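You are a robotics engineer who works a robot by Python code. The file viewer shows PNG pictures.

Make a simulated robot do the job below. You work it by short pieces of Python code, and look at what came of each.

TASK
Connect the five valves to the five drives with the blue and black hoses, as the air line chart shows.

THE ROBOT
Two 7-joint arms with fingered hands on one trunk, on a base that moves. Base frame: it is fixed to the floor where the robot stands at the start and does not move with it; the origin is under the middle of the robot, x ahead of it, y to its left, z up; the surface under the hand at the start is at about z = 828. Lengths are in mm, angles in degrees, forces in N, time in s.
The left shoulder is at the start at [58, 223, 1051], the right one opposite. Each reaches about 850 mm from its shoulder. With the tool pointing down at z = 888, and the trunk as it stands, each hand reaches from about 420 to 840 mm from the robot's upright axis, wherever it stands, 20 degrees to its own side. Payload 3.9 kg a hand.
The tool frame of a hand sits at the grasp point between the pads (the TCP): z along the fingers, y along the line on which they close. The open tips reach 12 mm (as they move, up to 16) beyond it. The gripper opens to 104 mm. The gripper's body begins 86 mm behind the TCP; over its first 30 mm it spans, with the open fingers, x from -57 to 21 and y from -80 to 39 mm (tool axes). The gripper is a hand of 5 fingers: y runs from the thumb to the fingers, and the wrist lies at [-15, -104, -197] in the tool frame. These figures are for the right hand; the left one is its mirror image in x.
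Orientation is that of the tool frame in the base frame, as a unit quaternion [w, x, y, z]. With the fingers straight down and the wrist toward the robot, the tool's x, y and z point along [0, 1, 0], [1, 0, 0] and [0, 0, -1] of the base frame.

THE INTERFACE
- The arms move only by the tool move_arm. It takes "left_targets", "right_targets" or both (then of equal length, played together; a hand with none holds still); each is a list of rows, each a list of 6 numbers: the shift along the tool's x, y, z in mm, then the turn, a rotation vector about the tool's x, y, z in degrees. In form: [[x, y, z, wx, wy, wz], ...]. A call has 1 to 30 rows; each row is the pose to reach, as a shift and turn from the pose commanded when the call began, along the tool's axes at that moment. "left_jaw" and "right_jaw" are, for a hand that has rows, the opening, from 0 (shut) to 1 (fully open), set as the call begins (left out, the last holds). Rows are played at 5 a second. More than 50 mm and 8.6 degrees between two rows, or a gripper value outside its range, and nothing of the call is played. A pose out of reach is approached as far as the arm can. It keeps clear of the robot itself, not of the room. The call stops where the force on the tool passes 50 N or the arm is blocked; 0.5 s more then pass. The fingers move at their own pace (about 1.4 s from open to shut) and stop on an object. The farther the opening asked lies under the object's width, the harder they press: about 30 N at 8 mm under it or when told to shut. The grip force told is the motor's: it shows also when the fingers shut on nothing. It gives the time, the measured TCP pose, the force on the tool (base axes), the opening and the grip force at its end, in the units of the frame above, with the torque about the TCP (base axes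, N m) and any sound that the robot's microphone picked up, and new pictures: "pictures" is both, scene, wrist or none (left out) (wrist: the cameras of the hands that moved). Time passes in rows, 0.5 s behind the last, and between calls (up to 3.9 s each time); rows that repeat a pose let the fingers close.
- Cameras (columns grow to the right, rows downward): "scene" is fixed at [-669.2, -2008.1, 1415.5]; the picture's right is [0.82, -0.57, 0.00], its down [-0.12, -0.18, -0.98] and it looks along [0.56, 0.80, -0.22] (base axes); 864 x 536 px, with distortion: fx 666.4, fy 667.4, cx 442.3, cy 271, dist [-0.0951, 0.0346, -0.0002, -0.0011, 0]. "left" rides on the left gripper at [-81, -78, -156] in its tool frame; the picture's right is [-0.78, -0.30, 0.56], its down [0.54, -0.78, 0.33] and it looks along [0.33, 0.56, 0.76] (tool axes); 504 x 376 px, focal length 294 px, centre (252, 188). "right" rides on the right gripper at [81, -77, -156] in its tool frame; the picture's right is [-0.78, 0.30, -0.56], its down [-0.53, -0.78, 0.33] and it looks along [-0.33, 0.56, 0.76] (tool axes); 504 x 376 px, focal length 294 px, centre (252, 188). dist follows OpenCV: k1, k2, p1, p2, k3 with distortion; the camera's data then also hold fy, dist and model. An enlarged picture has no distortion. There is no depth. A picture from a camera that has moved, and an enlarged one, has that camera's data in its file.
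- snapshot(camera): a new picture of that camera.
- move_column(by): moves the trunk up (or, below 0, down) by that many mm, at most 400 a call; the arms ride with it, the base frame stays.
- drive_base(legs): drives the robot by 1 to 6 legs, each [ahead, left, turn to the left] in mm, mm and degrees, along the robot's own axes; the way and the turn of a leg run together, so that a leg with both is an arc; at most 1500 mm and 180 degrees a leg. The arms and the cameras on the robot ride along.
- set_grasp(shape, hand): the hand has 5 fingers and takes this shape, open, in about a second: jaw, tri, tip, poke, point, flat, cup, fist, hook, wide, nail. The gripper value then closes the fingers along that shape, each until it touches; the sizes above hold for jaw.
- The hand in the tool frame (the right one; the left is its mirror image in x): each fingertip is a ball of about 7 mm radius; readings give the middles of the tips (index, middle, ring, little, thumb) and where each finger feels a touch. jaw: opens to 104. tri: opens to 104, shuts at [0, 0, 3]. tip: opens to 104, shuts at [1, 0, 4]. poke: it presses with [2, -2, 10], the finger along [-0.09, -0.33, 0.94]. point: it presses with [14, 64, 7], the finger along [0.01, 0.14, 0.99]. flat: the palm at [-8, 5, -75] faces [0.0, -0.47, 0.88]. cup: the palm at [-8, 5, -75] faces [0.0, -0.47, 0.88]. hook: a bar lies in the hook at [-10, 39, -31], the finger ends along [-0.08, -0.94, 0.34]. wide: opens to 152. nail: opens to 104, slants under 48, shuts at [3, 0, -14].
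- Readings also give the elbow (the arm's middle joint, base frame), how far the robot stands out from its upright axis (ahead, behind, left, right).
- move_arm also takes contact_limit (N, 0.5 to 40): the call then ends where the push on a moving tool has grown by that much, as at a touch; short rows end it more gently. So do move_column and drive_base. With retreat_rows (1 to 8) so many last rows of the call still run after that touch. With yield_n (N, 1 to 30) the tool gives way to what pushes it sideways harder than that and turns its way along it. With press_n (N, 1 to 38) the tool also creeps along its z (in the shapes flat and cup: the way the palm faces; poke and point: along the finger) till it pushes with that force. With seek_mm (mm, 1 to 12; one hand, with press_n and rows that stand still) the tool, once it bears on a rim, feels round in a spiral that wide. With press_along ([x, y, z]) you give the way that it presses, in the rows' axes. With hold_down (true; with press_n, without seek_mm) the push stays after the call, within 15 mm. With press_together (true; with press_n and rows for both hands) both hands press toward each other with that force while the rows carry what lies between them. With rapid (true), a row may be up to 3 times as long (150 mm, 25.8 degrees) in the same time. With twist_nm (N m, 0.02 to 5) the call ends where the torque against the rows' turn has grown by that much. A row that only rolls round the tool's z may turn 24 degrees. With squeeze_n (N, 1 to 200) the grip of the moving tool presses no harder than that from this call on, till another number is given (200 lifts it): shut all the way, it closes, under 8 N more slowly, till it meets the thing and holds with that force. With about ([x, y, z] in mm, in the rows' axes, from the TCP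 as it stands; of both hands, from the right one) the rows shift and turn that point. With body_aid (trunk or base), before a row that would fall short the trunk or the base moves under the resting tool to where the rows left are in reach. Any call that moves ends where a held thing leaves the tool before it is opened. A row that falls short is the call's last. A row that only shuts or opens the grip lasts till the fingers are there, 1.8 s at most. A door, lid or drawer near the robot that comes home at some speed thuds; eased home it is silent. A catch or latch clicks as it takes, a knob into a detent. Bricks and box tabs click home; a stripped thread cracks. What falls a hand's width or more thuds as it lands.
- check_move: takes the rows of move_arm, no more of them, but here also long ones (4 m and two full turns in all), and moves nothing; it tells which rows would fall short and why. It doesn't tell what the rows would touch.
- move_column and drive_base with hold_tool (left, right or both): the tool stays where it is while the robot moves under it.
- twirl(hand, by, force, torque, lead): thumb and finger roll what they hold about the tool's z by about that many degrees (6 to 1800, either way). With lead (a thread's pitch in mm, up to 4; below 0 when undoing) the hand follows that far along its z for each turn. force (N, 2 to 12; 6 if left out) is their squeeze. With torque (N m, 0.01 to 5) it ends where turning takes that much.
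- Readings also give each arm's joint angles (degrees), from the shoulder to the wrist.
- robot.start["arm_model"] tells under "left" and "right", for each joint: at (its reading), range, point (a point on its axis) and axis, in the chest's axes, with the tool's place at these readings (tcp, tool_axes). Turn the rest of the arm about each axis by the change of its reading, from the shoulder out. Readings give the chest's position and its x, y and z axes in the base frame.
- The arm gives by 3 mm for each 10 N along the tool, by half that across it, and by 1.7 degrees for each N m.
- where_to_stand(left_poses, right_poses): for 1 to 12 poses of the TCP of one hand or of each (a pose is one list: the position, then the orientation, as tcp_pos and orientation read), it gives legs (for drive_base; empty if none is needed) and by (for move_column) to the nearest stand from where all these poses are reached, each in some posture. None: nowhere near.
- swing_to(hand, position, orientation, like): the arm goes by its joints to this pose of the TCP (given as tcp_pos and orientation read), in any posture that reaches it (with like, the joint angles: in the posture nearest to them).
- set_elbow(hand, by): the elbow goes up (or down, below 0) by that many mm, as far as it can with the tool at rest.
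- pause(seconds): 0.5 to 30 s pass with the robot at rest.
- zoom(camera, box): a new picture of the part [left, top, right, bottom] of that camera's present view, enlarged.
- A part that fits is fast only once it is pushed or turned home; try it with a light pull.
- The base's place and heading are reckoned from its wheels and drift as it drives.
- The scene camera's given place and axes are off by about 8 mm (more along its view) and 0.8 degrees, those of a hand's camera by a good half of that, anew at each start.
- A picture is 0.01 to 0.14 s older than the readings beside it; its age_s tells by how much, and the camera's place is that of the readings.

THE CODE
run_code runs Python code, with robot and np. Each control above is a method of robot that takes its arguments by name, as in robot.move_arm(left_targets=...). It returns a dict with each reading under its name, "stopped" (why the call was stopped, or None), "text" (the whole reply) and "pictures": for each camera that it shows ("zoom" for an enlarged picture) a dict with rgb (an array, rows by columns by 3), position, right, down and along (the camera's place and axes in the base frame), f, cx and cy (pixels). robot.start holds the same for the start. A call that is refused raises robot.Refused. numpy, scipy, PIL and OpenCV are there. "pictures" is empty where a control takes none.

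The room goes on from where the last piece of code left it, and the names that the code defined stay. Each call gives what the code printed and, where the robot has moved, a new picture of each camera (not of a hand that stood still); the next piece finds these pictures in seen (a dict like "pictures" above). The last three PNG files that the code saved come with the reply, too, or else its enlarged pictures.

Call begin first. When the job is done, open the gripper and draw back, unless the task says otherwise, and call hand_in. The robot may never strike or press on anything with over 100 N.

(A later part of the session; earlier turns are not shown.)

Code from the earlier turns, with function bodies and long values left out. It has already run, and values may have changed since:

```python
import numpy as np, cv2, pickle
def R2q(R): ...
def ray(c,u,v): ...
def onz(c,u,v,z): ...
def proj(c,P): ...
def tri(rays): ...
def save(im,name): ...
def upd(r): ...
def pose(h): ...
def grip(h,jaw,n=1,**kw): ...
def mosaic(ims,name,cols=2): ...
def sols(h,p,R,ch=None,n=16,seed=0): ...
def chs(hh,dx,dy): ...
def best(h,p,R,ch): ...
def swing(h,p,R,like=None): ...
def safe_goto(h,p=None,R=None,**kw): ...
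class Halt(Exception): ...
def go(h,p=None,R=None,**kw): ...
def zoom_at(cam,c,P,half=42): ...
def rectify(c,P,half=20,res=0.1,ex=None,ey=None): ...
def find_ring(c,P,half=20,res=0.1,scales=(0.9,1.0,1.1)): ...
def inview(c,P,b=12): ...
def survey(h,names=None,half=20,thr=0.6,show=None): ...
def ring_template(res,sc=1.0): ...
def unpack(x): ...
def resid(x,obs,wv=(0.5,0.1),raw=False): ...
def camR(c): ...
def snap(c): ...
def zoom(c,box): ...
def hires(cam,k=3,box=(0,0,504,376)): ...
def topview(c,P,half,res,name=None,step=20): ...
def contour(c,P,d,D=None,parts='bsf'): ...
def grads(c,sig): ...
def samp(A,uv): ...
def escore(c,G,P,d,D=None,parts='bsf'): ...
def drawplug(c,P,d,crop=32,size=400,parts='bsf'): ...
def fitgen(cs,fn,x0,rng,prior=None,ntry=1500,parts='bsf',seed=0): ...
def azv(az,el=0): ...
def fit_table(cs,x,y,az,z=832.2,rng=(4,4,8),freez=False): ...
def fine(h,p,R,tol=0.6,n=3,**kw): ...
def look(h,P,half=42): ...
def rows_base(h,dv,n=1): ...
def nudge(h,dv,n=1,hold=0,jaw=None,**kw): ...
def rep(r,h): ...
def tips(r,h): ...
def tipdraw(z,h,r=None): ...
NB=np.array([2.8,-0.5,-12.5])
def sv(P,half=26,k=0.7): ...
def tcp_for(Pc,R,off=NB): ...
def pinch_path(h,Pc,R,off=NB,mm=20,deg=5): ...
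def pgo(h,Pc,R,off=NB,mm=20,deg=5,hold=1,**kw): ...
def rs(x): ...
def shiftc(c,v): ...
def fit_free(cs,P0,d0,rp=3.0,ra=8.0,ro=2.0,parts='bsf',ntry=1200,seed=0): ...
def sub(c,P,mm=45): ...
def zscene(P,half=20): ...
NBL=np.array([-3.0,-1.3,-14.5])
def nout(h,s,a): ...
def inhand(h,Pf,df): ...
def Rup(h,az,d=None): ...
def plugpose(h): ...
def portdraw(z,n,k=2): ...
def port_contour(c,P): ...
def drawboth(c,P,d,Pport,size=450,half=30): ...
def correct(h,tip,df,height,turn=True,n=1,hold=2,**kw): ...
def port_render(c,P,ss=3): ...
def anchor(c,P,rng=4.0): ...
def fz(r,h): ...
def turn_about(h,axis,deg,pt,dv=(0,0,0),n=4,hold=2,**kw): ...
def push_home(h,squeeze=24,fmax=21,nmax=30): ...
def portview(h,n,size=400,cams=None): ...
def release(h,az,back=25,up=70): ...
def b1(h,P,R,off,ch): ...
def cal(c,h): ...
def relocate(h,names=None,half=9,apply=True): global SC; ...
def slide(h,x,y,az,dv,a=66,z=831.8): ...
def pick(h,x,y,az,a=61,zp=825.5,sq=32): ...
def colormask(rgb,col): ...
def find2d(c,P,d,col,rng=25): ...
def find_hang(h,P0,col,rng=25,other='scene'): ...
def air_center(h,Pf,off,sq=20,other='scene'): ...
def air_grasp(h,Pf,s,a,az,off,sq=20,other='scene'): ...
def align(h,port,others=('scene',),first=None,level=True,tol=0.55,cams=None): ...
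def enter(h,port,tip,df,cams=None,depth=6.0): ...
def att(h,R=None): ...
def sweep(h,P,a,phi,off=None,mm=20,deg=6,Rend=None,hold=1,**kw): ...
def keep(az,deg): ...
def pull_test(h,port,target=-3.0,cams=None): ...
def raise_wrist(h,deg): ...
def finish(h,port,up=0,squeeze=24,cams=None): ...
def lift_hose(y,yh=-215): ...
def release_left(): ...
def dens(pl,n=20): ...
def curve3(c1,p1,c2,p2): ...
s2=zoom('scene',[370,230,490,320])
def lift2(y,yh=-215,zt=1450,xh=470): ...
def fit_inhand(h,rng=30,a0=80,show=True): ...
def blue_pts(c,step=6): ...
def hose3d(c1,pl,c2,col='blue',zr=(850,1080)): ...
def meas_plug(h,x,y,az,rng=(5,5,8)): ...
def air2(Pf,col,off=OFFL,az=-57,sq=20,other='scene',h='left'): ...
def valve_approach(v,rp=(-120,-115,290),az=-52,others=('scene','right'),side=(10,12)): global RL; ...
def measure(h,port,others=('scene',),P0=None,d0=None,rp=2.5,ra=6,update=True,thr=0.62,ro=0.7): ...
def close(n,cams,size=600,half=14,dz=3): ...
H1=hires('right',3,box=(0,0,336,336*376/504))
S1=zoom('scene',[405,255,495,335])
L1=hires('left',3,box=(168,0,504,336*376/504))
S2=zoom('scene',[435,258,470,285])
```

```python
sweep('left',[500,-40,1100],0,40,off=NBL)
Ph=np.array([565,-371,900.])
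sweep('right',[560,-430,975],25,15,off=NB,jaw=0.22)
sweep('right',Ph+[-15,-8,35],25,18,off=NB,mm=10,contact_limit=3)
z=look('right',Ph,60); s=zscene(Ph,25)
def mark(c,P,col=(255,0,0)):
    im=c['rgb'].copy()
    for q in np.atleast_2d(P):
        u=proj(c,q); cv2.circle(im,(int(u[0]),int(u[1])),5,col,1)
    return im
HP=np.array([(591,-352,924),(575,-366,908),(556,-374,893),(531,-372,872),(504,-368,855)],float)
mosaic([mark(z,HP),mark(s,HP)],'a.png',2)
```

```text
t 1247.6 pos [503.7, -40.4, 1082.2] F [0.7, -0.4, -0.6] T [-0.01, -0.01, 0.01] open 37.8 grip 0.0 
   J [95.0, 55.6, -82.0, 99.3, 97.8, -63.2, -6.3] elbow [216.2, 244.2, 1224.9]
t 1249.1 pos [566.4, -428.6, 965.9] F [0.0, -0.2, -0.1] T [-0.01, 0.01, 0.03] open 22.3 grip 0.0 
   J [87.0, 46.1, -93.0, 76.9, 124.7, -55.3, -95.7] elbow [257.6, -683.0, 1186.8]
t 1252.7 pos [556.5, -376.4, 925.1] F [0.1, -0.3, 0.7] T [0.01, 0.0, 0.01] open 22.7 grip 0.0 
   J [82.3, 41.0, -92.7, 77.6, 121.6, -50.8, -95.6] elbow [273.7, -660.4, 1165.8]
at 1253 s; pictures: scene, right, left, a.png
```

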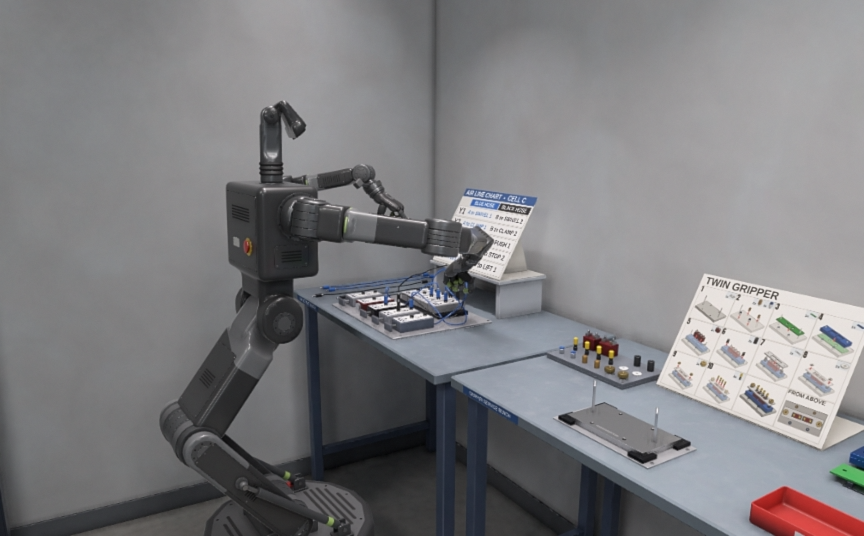

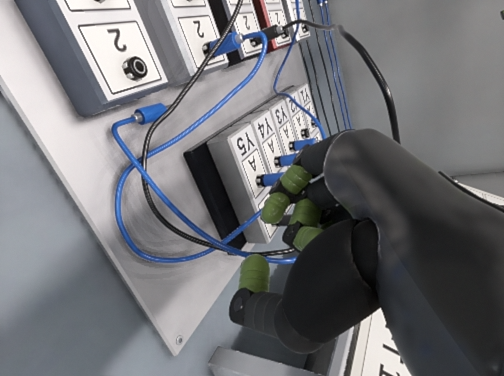

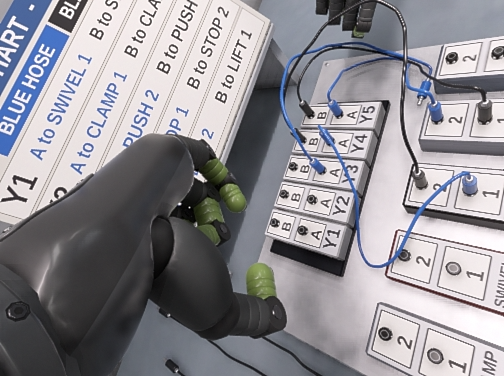

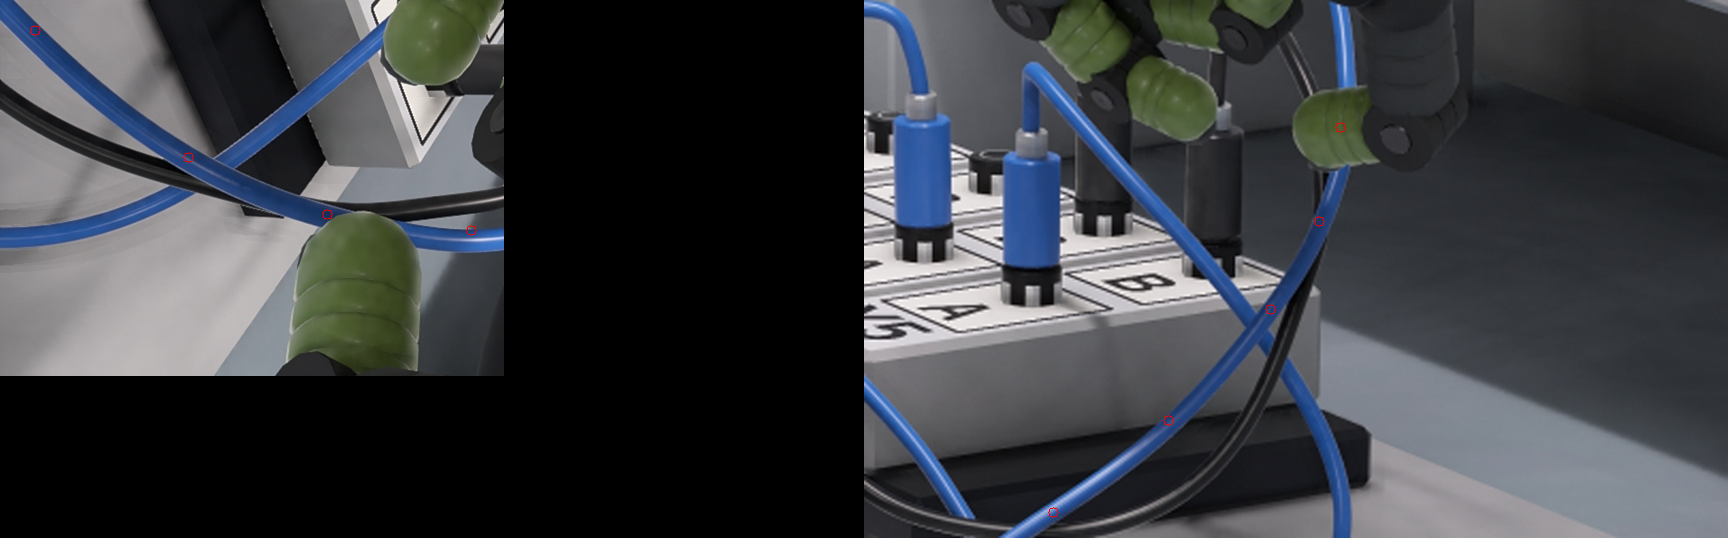

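```python
Ph=np.array([553,-374.5,890.5]); OH=np.array([3.0,-1.0,-11.0])
sweep('right',Ph+[-10,-2,22],28,8,off=OH,mm=6,jaw=0.17,contact_limit=3)
sweep('right',Ph,28,8,off=OH,mm=5,contact_limit=3,hold=2)
z=look('right',Ph,60); s=zscene(Ph,25); l=look('left',Ph,42)
mosaic([z,l,cv2.resize(s['rgb'],(604,376))],'a.png',3)
```

```text
t 1254.2 pos [553.5, -372.7, 903.9] F [0.7, 0.0, 0.4] T [0.03, 0.01, 0.03] open 17.7 grip 0.1 
   J [82.7, 43.8, -99.1, 86.4, 112.1, -35.0, -80.5] elbow [265.2, -674.7, 1166.8]
t 1255.9 pos [559.8, -374.3, 881.9] F [0.26, 0.08, -0.19] T [-0.02, 0.02, 0.01] open 17.7 grip 0.0 
   J [79.9, 42.1, -98.8, 82.8, 113.8, -34.0, -84.5] elbow [264.5, -668.0, 1155.4]
at 1256 s; pictures: scene, right, a.png
```

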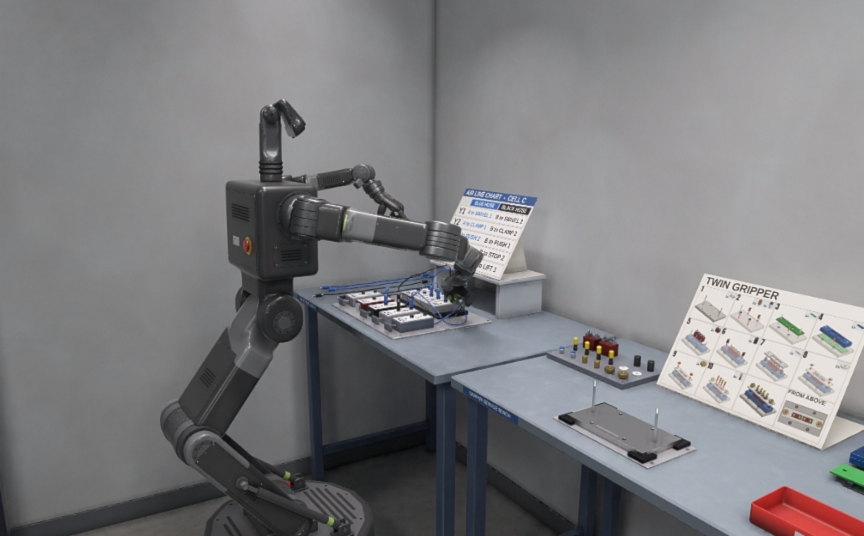

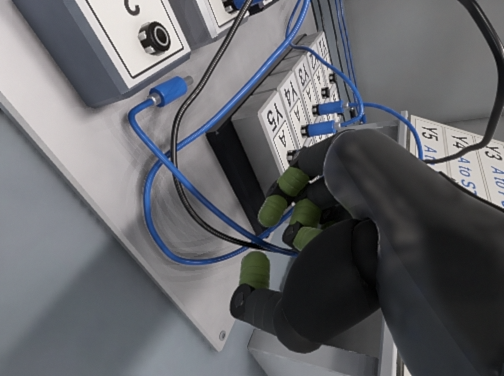

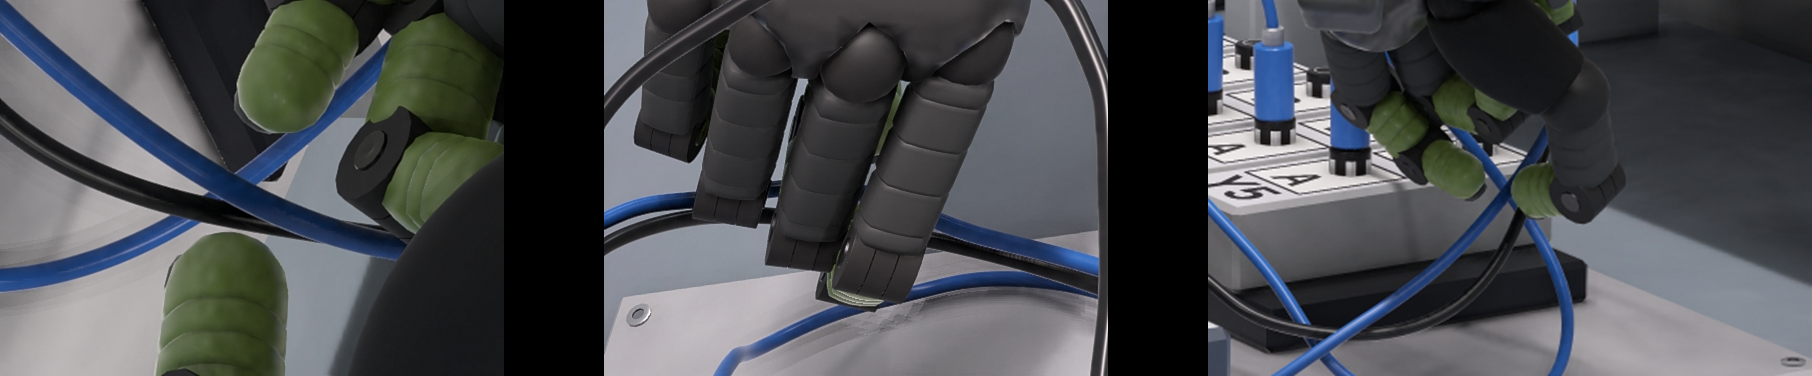

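```python
r=grip('right',0,n=5,squeeze_n=5); r=grip('right',0,n=3,squeeze_n=12); rep(r,'right'); tips(r,'right')
z0=look('right',Ph,60)
r=nudge('right',[0,-15,15],n=3,hold=1,contact_limit=3); rep(r,'right'); tips(r,'right')
P1=Ph+[0,-15,15]; z=look('right',P1,60); s=zscene(Ph,30)
mosaic([z0,z,cv2.resize(s['rgb'],(604,376))],'a.png',3)
```

```text
t 1259.1 pos [559.8, -374.3, 881.9] F [-0.23, 0.24, 0.27] T [0.03, 0.01, -0.01] open 0.0 grip 12.3 
   tips [3.6, 4.1, -12.2] [1.8, -9.5, -14.7] touch None
t 1260.7 pos [560.9, -388.4, 896.7] F [0.2, 0.9, -0.3] T [0.02, 0.0, 0.0] open 0.0 grip 11.2 
   tips [3.6, 4.1, -12.2] [1.8, -9.5, -14.7] touch None
at 1261 s; pictures: scene, right, a.png
```

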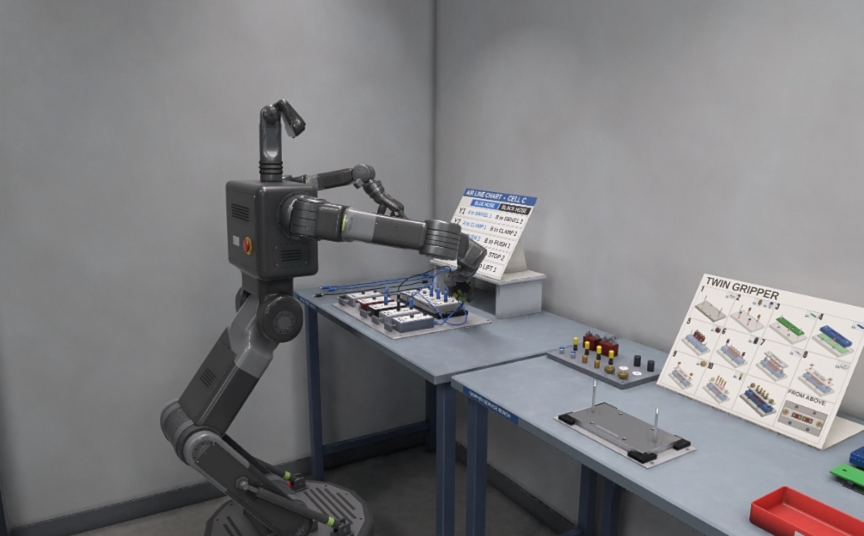

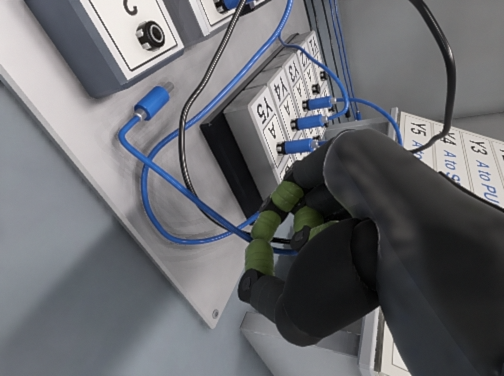

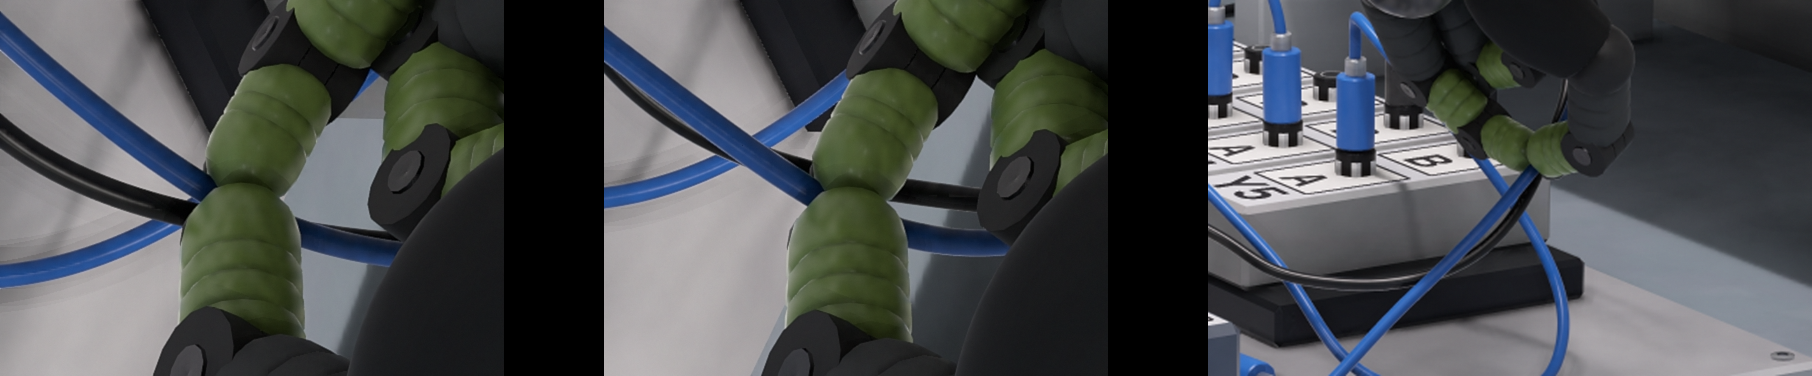

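```python
r=nudge('right',[0,-40,10],n=5,hold=1,contact_limit=3); rep(r,'right'); tips(r,'right')
c1=snap('right'); s1=zoom('scene',[405,255,495,335])
mosaic([c1,cv2.resize(s1['rgb'],(604,376))],'a.png',2)
```

```text
t 1262.8 pos [559.9, -428.2, 907.4] F [-0.4, 0.4, 0.3] T [0.01, 0.03, 0.0] open 0.0 grip 11.8 
   tips [3.6, 4.1, -12.2] [1.8, -9.5, -14.7] touch None
at 1263 s; pictures: scene, right, a.png
```

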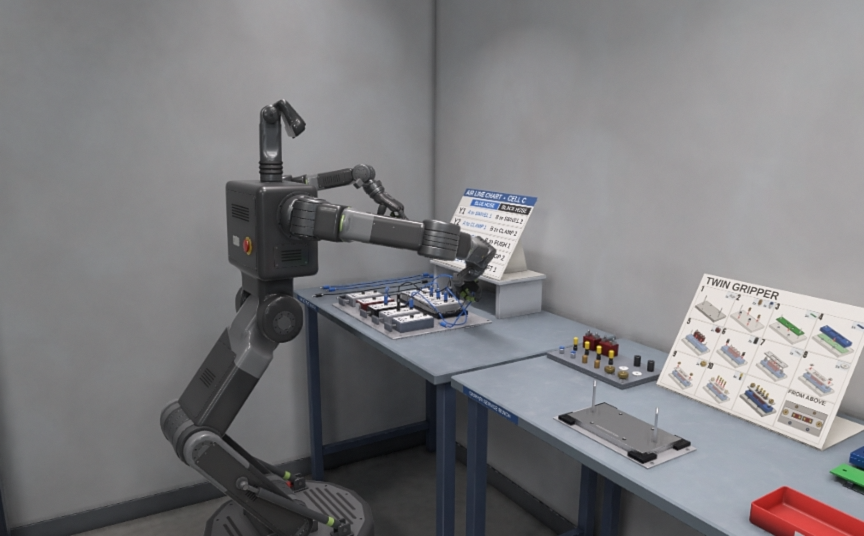

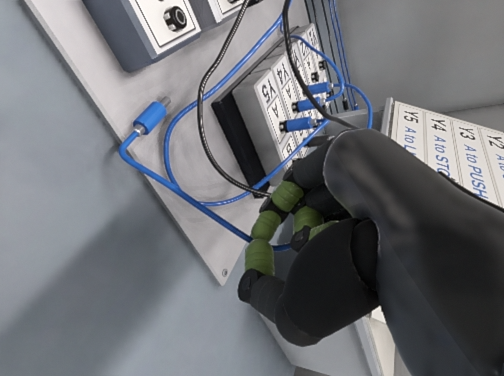

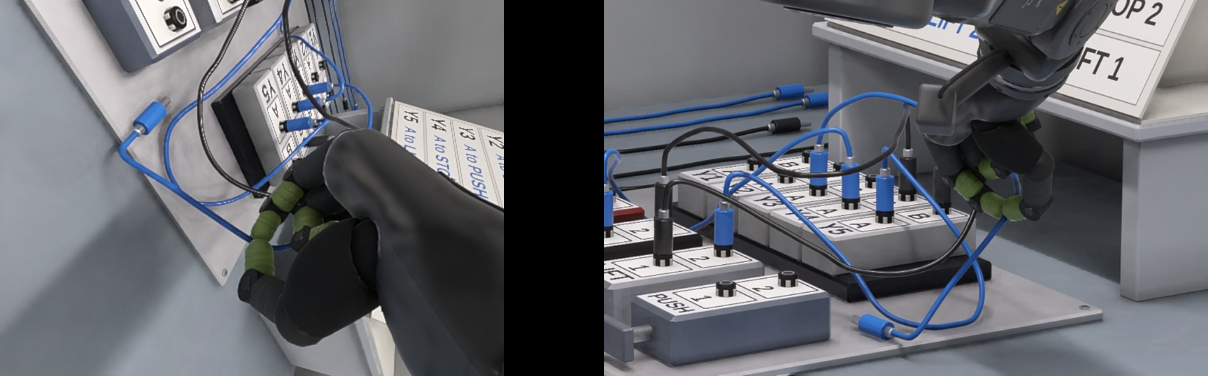

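```python
r=sweep('right',[570,-430,925],28,55,off=OH,mm=8,deg=3,contact_limit=3); tips(r,'right')
c1=snap('right'); s1=zoom('scene',[405,255,505,345]); save(s1['rgb'],'a.png')
```

```text
t 1266.5 pos [574.0, -422.3, 916.9] F [-0.9, -0.1, 0.5] T [-0.02, 0.02, -0.01] open 0.0 grip 11.9 
   J [79.5, 25.3, -86.0, 35.8, 128.6, -92.2, -146.9] elbow [314.5, -584.6, 1147.6]
   tips [3.6, 4.1, -12.2] [2.9, -9.1, -13.7] touch None
at 1268 s; pictures: scene, right, a.png
```

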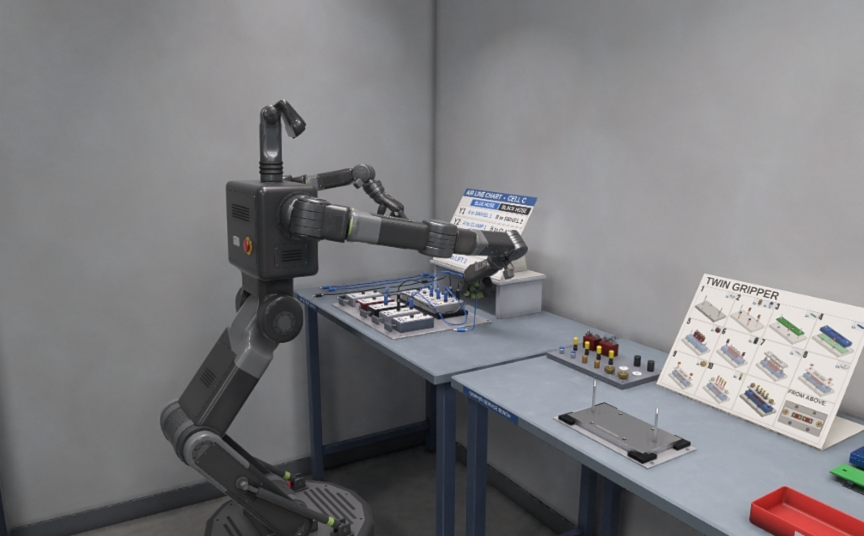

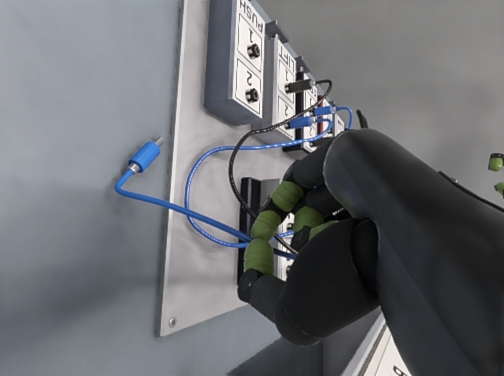

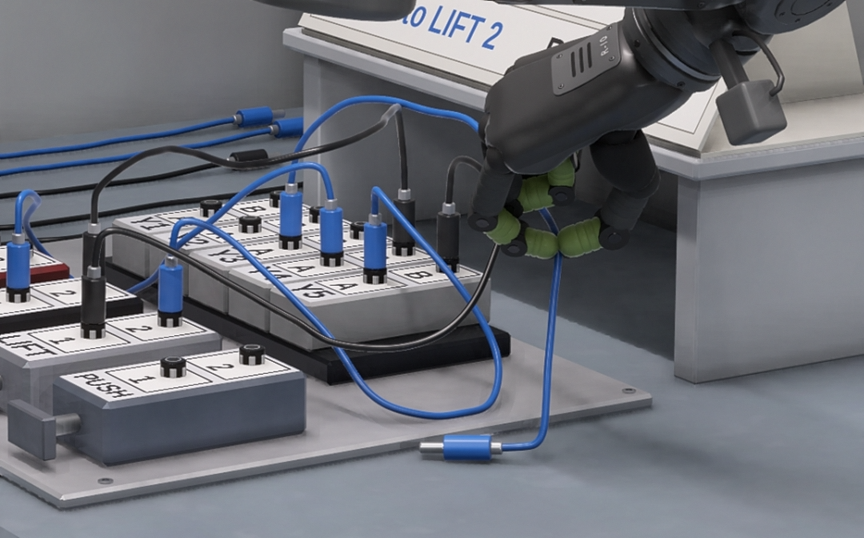

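```python
print(tri([ray(c1,145,156),ray(s1,468,447)]), tri([ray(c1,162,139),ray(s1,421,447)]))
r=sweep('right',[568,-455,905],22,58,off=OH,mm=6,deg=3,contact_limit=3)
r=sweep('right',[566,-458,880],12,58,off=OH,mm=6,deg=3,contact_limit=3); upd(robot.pause(seconds=2))
s1=zoom('scene',[405,265,505,355]); c1=snap('right')
r=grip('right',0.3,n=4,squeeze_n=200); rep(r,'right')
s2=zoom('scene',[405,265,505,355]); mosaic([s1,s2],'a.png',2)
```

```text
(array([ 509.75, -435.1 ,  826.52]), [0.39762734773573083, 0.3976273477359544]) (array([ 492.42, -417.66,  825.12]), [0.3593974574965334, 0.3593974574964035])
t 1269.8 pos [571.8, -448.4, 895.8] F [0.3, 0.6, 0.6] T [0.0, 0.0, 0.0] open 0.0 grip 11.5 
   J [79.6, 15.8, -88.8, 15.2, 124.4, -102.1, -155.9] elbow [329.8, -532.2, 1147.2]
right hand would fall short: row 2, 3, 4, 5 (row 2: the arm is stretched; short by 5.0 mm and 2.0 degrees; the last pose is in reach with the trunk moved by -150.0 mm; with body_aid the robot looks for a place from which the rows are in reach)
Traceback (most recent call last):
  File "code169", line 3, in <module>
    r=sweep('right',[566,-458,880],12,58,off=OH,mm=6,deg=3,contact_limit=3); upd(robot.pause(seconds=2))
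Halt: unreachable
at 1270 s; pictures: scene, right
```

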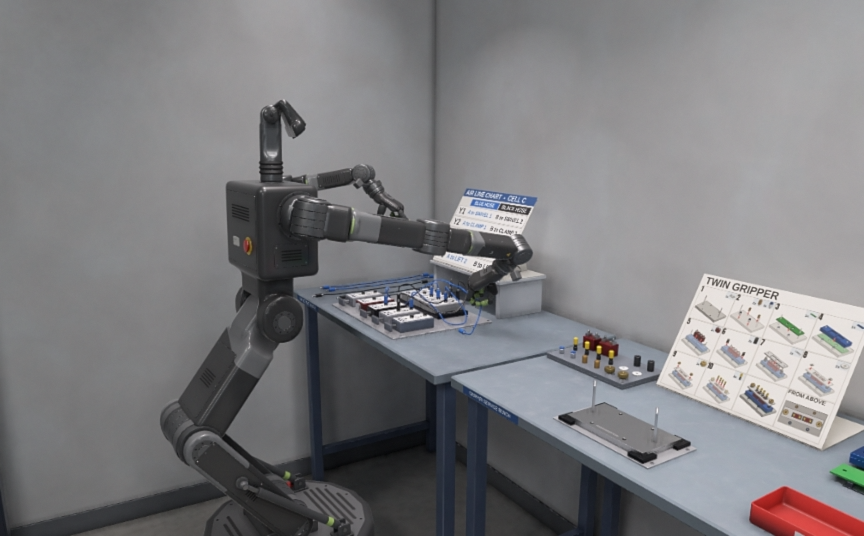

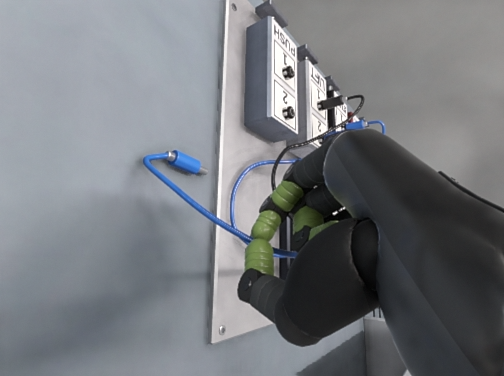

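```python
r=sweep('right',[560,-450,945],28,50,off=OH,mm=6,deg=3,contact_limit=3); upd(robot.pause(seconds=2))
s1=zoom('scene',[405,255,505,345]); c1=snap('right'); save(s1['rgb'],'a.png')
```

```text
t 1272.2 pos [562.2, -445.0, 937.6] F [0.2, -0.5, 0.9] T [-0.01, 0.01, -0.02] open 0.0 grip 11.2 
   J [81.4, 34.2, -87.2, 48.9, 130.9, -87.0, -139.1] elbow [293.0, -629.2, 1159.8]
at 1274 s; pictures: scene, right, a.png
```

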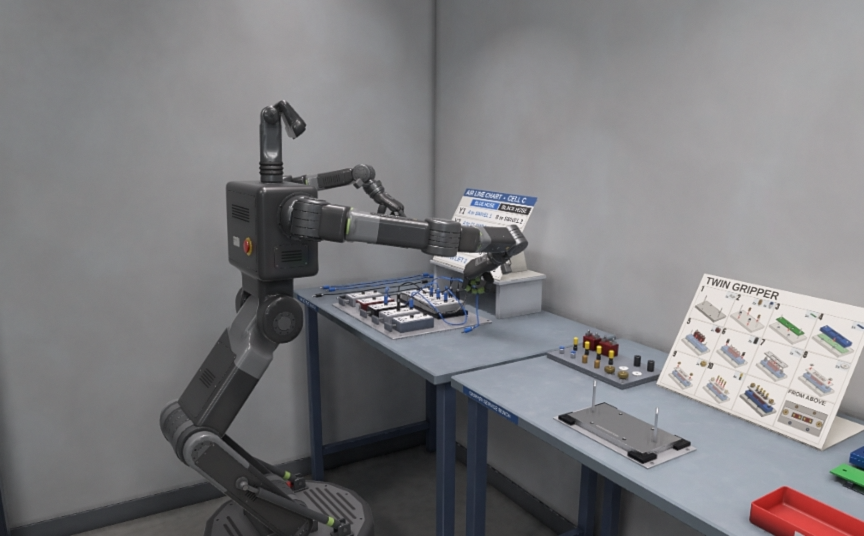

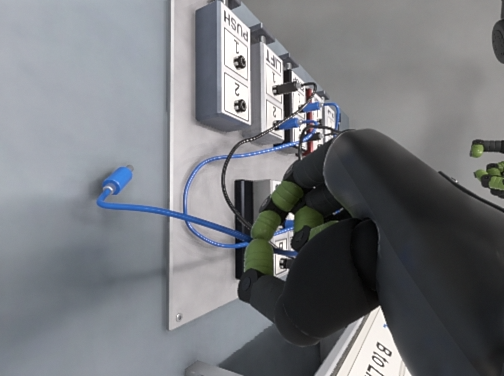

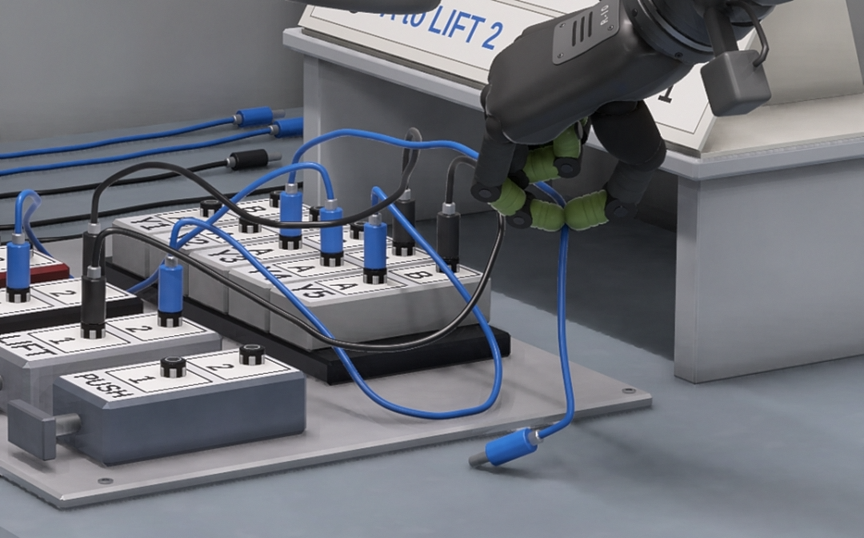

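```python
r=sweep('right',[545,-455,975],40,40,off=OH,mm=6,deg=3,contact_limit=3)
r=sweep('right',[515,-462,975],40,35,off=OH,mm=6,deg=3,contact_limit=3); upd(robot.pause(seconds=2))
s1=zoom('scene',[405,255,505,345]); c1=snap('right'); save(s1['rgb'],'a.png')
```

```text
t 1276.2 pos [552.4, -448.5, 968.3] F [-0.4, -0.2, 0.3] T [0.02, 0.0, -0.01] open 0.0 grip 11.5 
   J [77.6, 48.6, -81.1, 70.5, 133.3, -70.0, -134.0] elbow [240.2, -695.7, 1154.6]
t 1279.0 pos [522.3, -453.0, 967.3] F [0.5, 1.8, -1.6] T [-0.05, -0.01, 0.0] open 0.0 grip 12.3 ["stopped in row 7 (right hand): the force on the tool changed by as much as was asked; the commanded pose now lies on the row's line, as far along as the tool got"]
Traceback (most recent call last):
  File "code171", line 2, in <module>
    r=sweep('right',[515,-462,975],40,35,off=OH,mm=6,deg=3,contact_limit=3); upd(robot.pause(seconds=2))
Halt: stopped in row 7 (right hand): the force on the tool changed by as much as was asked; the commanded pose now lies on the row's line, as far along as the tool got
at 1279 s; pictures: scene, right
```

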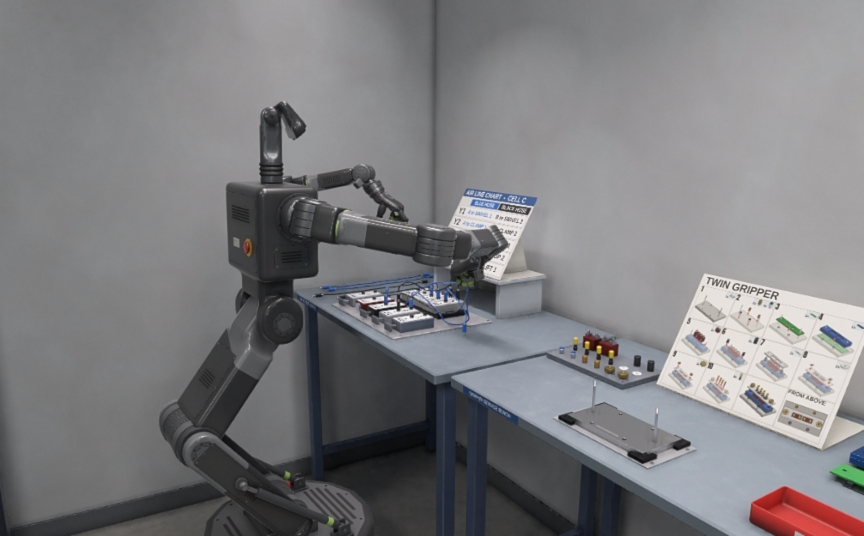

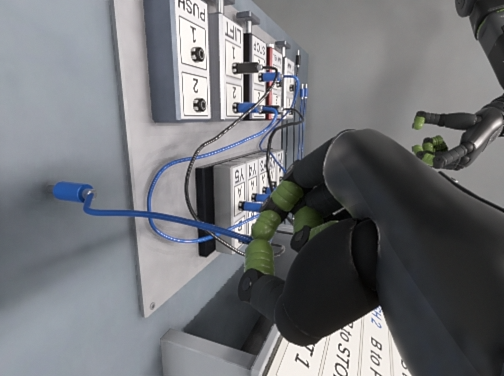

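```python
r=nudge('right',[4,14,0],n=2,hold=2); rep(r,'right'); upd(robot.pause(seconds=1.5))
s1=zoom('scene',[405,255,505,345]); c1=snap('right'); save(s1['rgb'],'a.png')
```

```text
t 1280.1 pos [528.3, -440.9, 966.8] F [-0.6, 0.36, -0.32] T [0.0, -0.01, 0.01] open 0.0 grip 12.0
at 1282 s; pictures: scene, right, a.png
```

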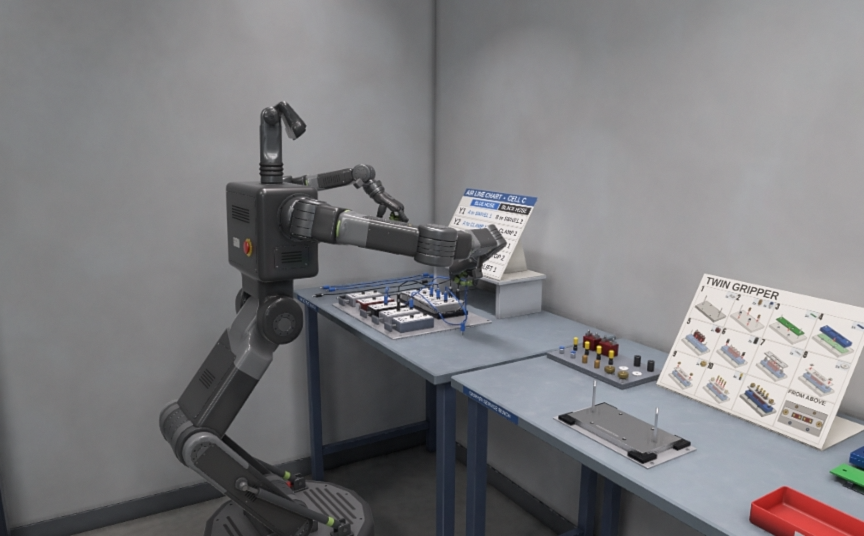

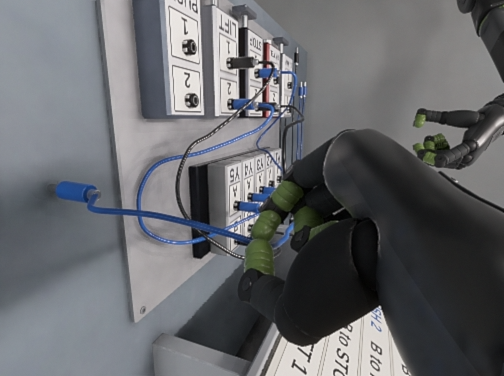

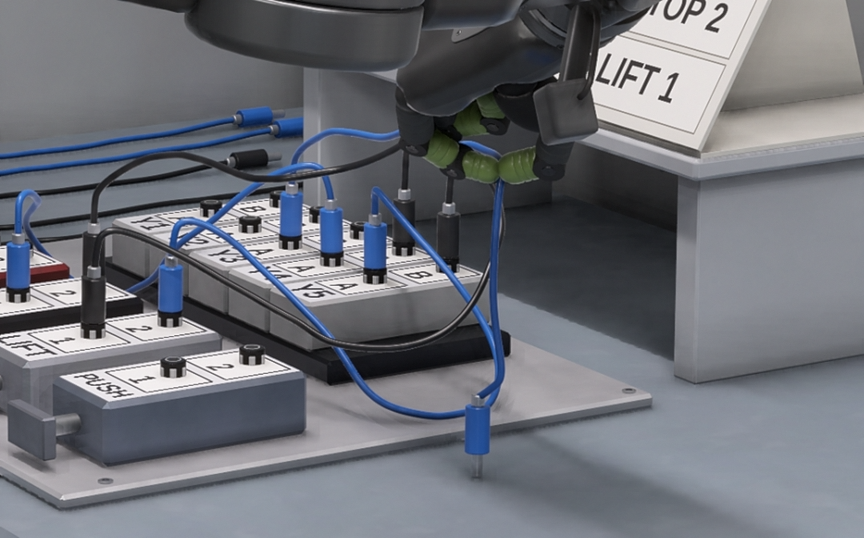

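```python
print(tri([ray(c1,73,191),ray(s1,478,430)]), tri([ray(c1,50,190),ray(s1,478,478)]))
P0=pose('right')[0]+pose('right')[1]@OH; print(P0)
r=sweep('right',P0+[0,-9,-8],40,35,off=OH,mm=4,contact_limit=3); upd(robot.pause(seconds=1))
r=sweep('right',P0+[28,-20,-28],36,32,off=OH,mm=4,contact_limit=3)
s0=zoom('scene',[415,275,505,355])
r=sweep('right',P0+[48,-24,-60],30,30,off=OH,mm=5,contact_limit=3)
s1=zoom('scene',[415,275,505,355]); c1=snap('right'); mosaic([s0,s1],'a.png',2)
```

```text
(array([ 495.8 , -462.43,  844.7 ]), [0.6401243061581107, 0.6401243061580325]) (array([ 497.74, -460.82,  818.56]), [0.9282675993691848, 0.9282675993691948])
[ 519.6  -446.91  974.39]
t 1283.3 pos [527.8, -449.5, 959.7] F [0.4, 0.1, 0.4] T [-0.01, 0.01, 0.0] open 0.0 grip 11.9 
   J [76.6, 55.2, -83.0, 82.2, 132.4, -60.9, -128.3] elbow [214.9, -722.0, 1155.7]
t 1286.8 pos [554.4, -462.5, 939.3] F [0.9, 1.2, 0.0] T [-0.03, 0.01, 0.03] open 0.0 grip 12.0 
   J [76.7, 50.2, -83.6, 72.8, 130.8, -63.7, -127.1] elbow [230.8, -699.6, 1147.8]
t 1289.5 pos [572.5, -463.7, 906.7] F [-0.4, 1.1, 0.4] T [-0.01, -0.01, 0.04] open 0.0 grip 12.4 
   J [77.2, 43.3, -86.9, 61.3, 130.9, -66.8, -126.1] elbow [258.4, -672.1, 1145.8]
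at 1289 s; pictures: scene, right, a.png
```

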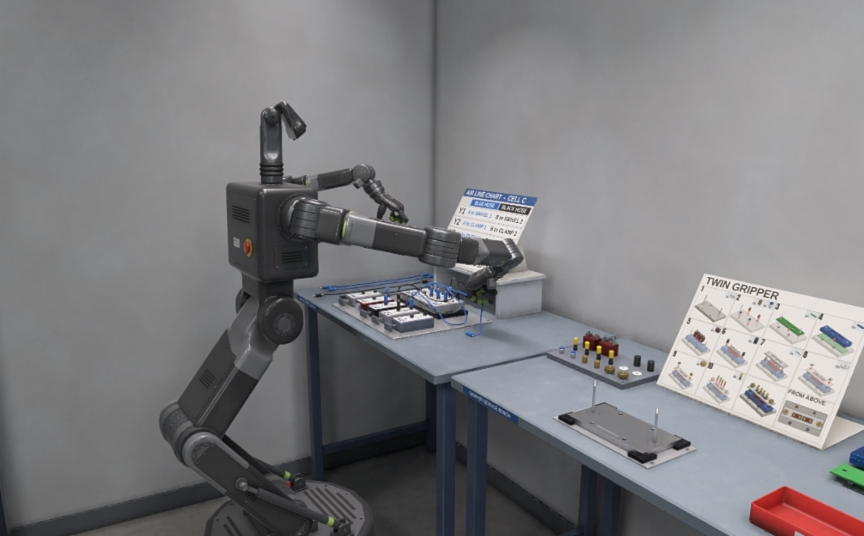

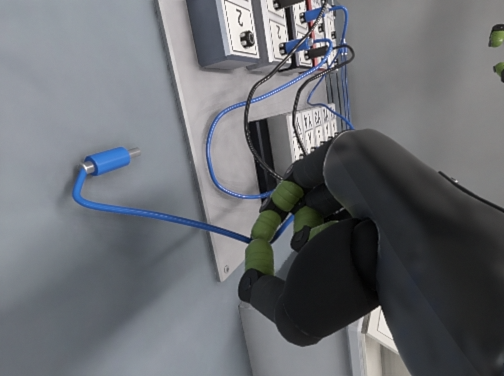

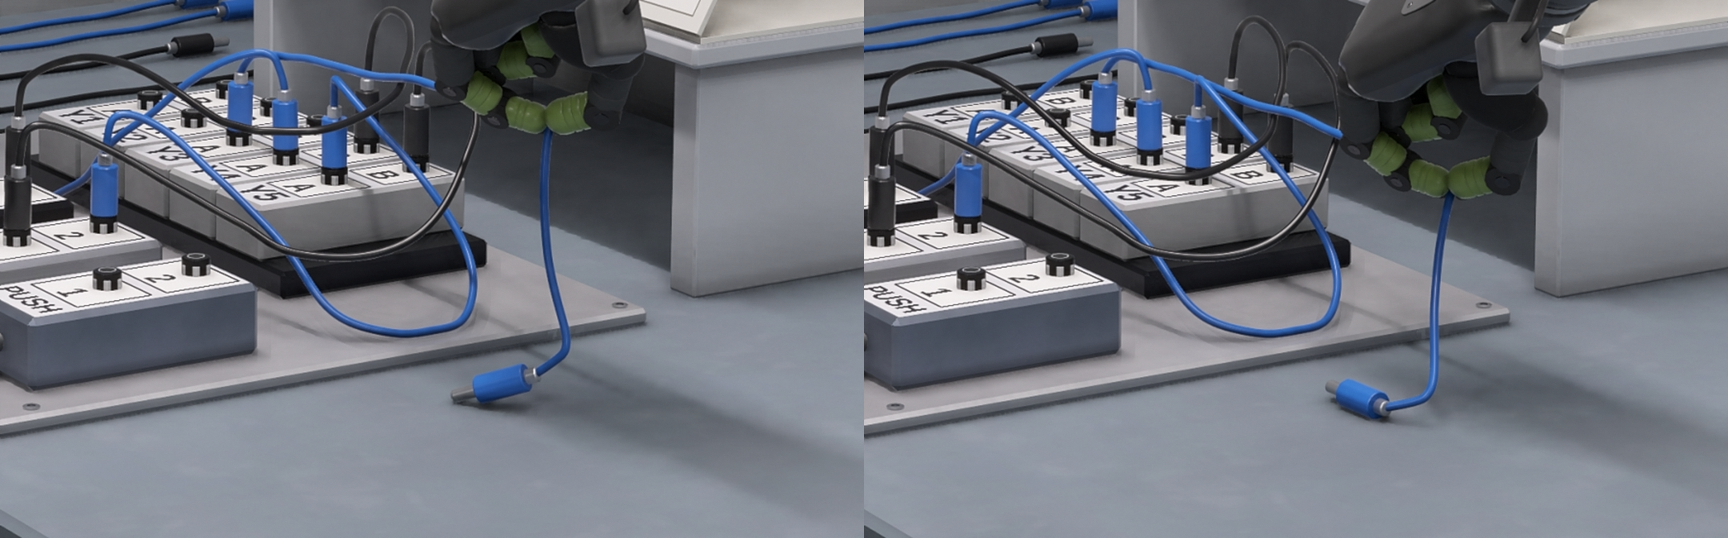

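```python
r=sweep('right',[575,-468,885],25,28,off=OH,mm=5,contact_limit=3); upd(robot.pause(seconds=1))
r=grip('right',0.45,n=4,squeeze_n=200); rep(r,'right'); s0=zoom('scene',[415,275,505,355])
r=nudge('right',[-15,-10,60],n=6,hold=1,contact_limit=2.5); rep(r,'right')
s1=zoom('scene',[415,275,505,355]); c1=snap('right'); mosaic([s0,s1],'a.png',2)
```

```text
t 1291.5 pos [582.9, -464.1, 875.6] F [-0.1, 1.9, 0.2] T [-0.03, -0.01, -0.03] open 0.0 grip 12.5 
   J [76.0, 37.7, -87.7, 52.2, 129.7, -69.5, -125.2] elbow [277.5, -645.4, 1130.4]
t 1294.1 pos [582.6, -464.3, 875.4] F [0.18, 0.52, 0.08] T [0.02, -0.03, -0.02] open 46.4 grip 0.2 
t 1297.2 pos [567.0, -477.3, 935.3] F [-0.5, 1.1, -0.2] T [0.0, 0.01, -0.01] open 46.4 grip 0.1
at 1297 s; pictures: scene, right, a.png
```

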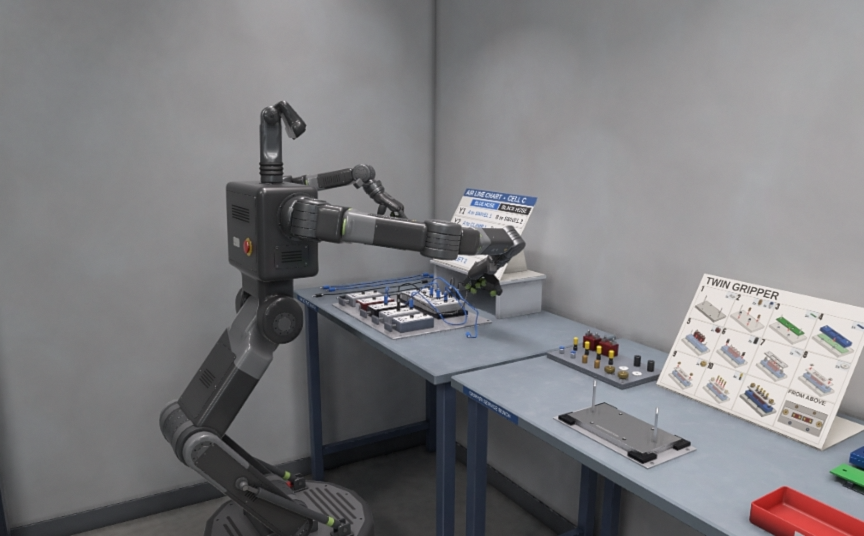

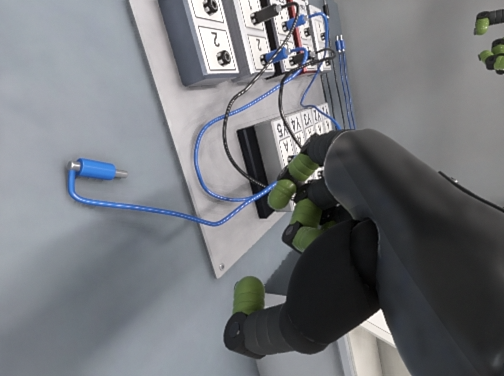

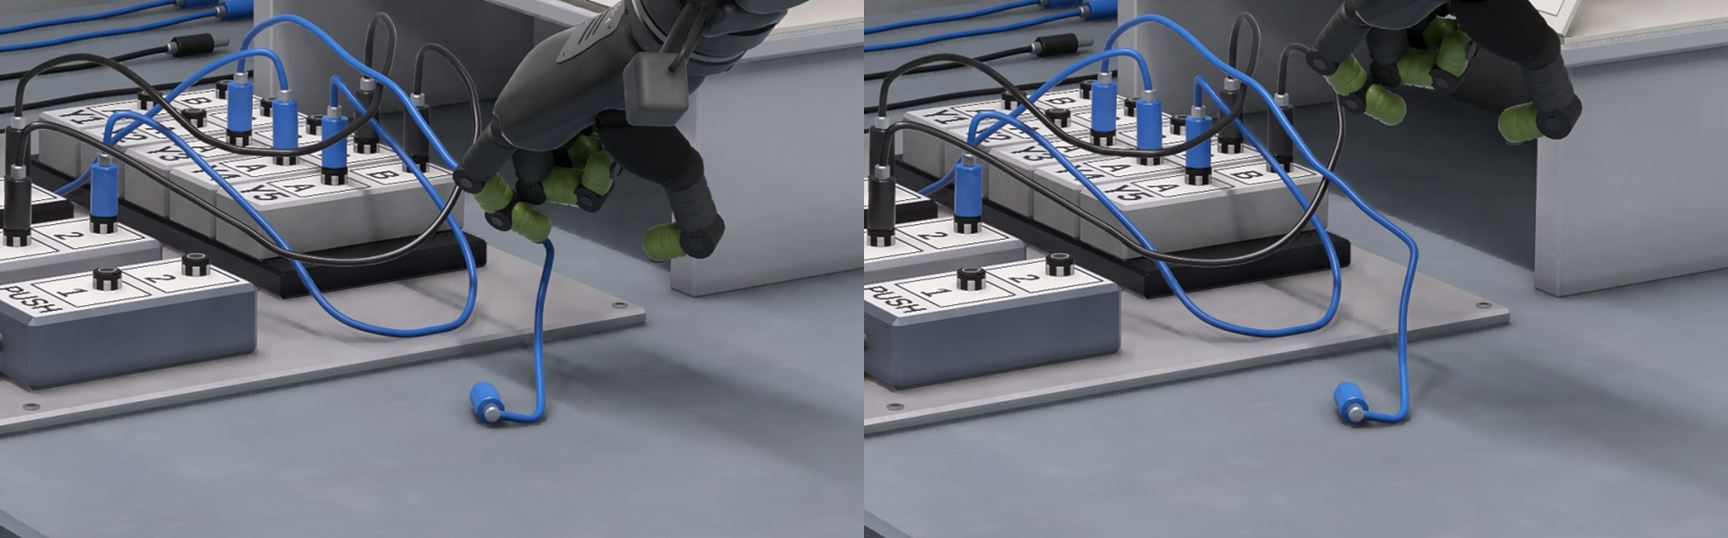

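```python
Pq=onz(c1,96,168,825.5); Pt=onz(c1,127,175,825.5); az=np.degrees(np.arctan2(*(Pt-Pq)[1::-1])); print(Pq,az)
sweep('right',[500,-520,950],0,-30,off=NB,jaw=0.23)
sweep('right',Pq-50*azv(az)+[0,0,90],-29,az-180,off=NB)
t,im=meas_plug('right',Pq[0],Pq[1],az,rng=(6,6,12))
H=hires('right',2); topview(H,np.array([510,-470,825.]),(80,80),0.3,'b.png',20)
s1=zoom('scene',[440,300,500,350]); mosaic([im,s1],'a.png',2)
```

```text
[ 498.42 -485.92  825.5 ] 57.47724101369913
t 1299.9 pos [502.5, -518.0, 937.5] F [0.3, 0.9, -0.1] T [0.01, 0.01, 0.0] open 24.0 grip 0.1 
   J [91.2, 61.3, -102.2, 89.5, 115.8, -47.7, -44.4] elbow [189.4, -743.4, 1197.4]
t 1304.4 pos [474.3, -528.0, 903.3] F [0.8, 1.1, -0.2] T [-0.02, -0.01, 0.02] open 24.0 grip 0.1 
   J [77.6, 72.0, -102.6, 118.8, 25.8, -47.7, 118.5] elbow [129.3, -768.2, 1176.9]
  plug [ 499.23 -488.56   60.56] 0.37
at 1304 s; pictures: scene, right, b.png, a.png
```

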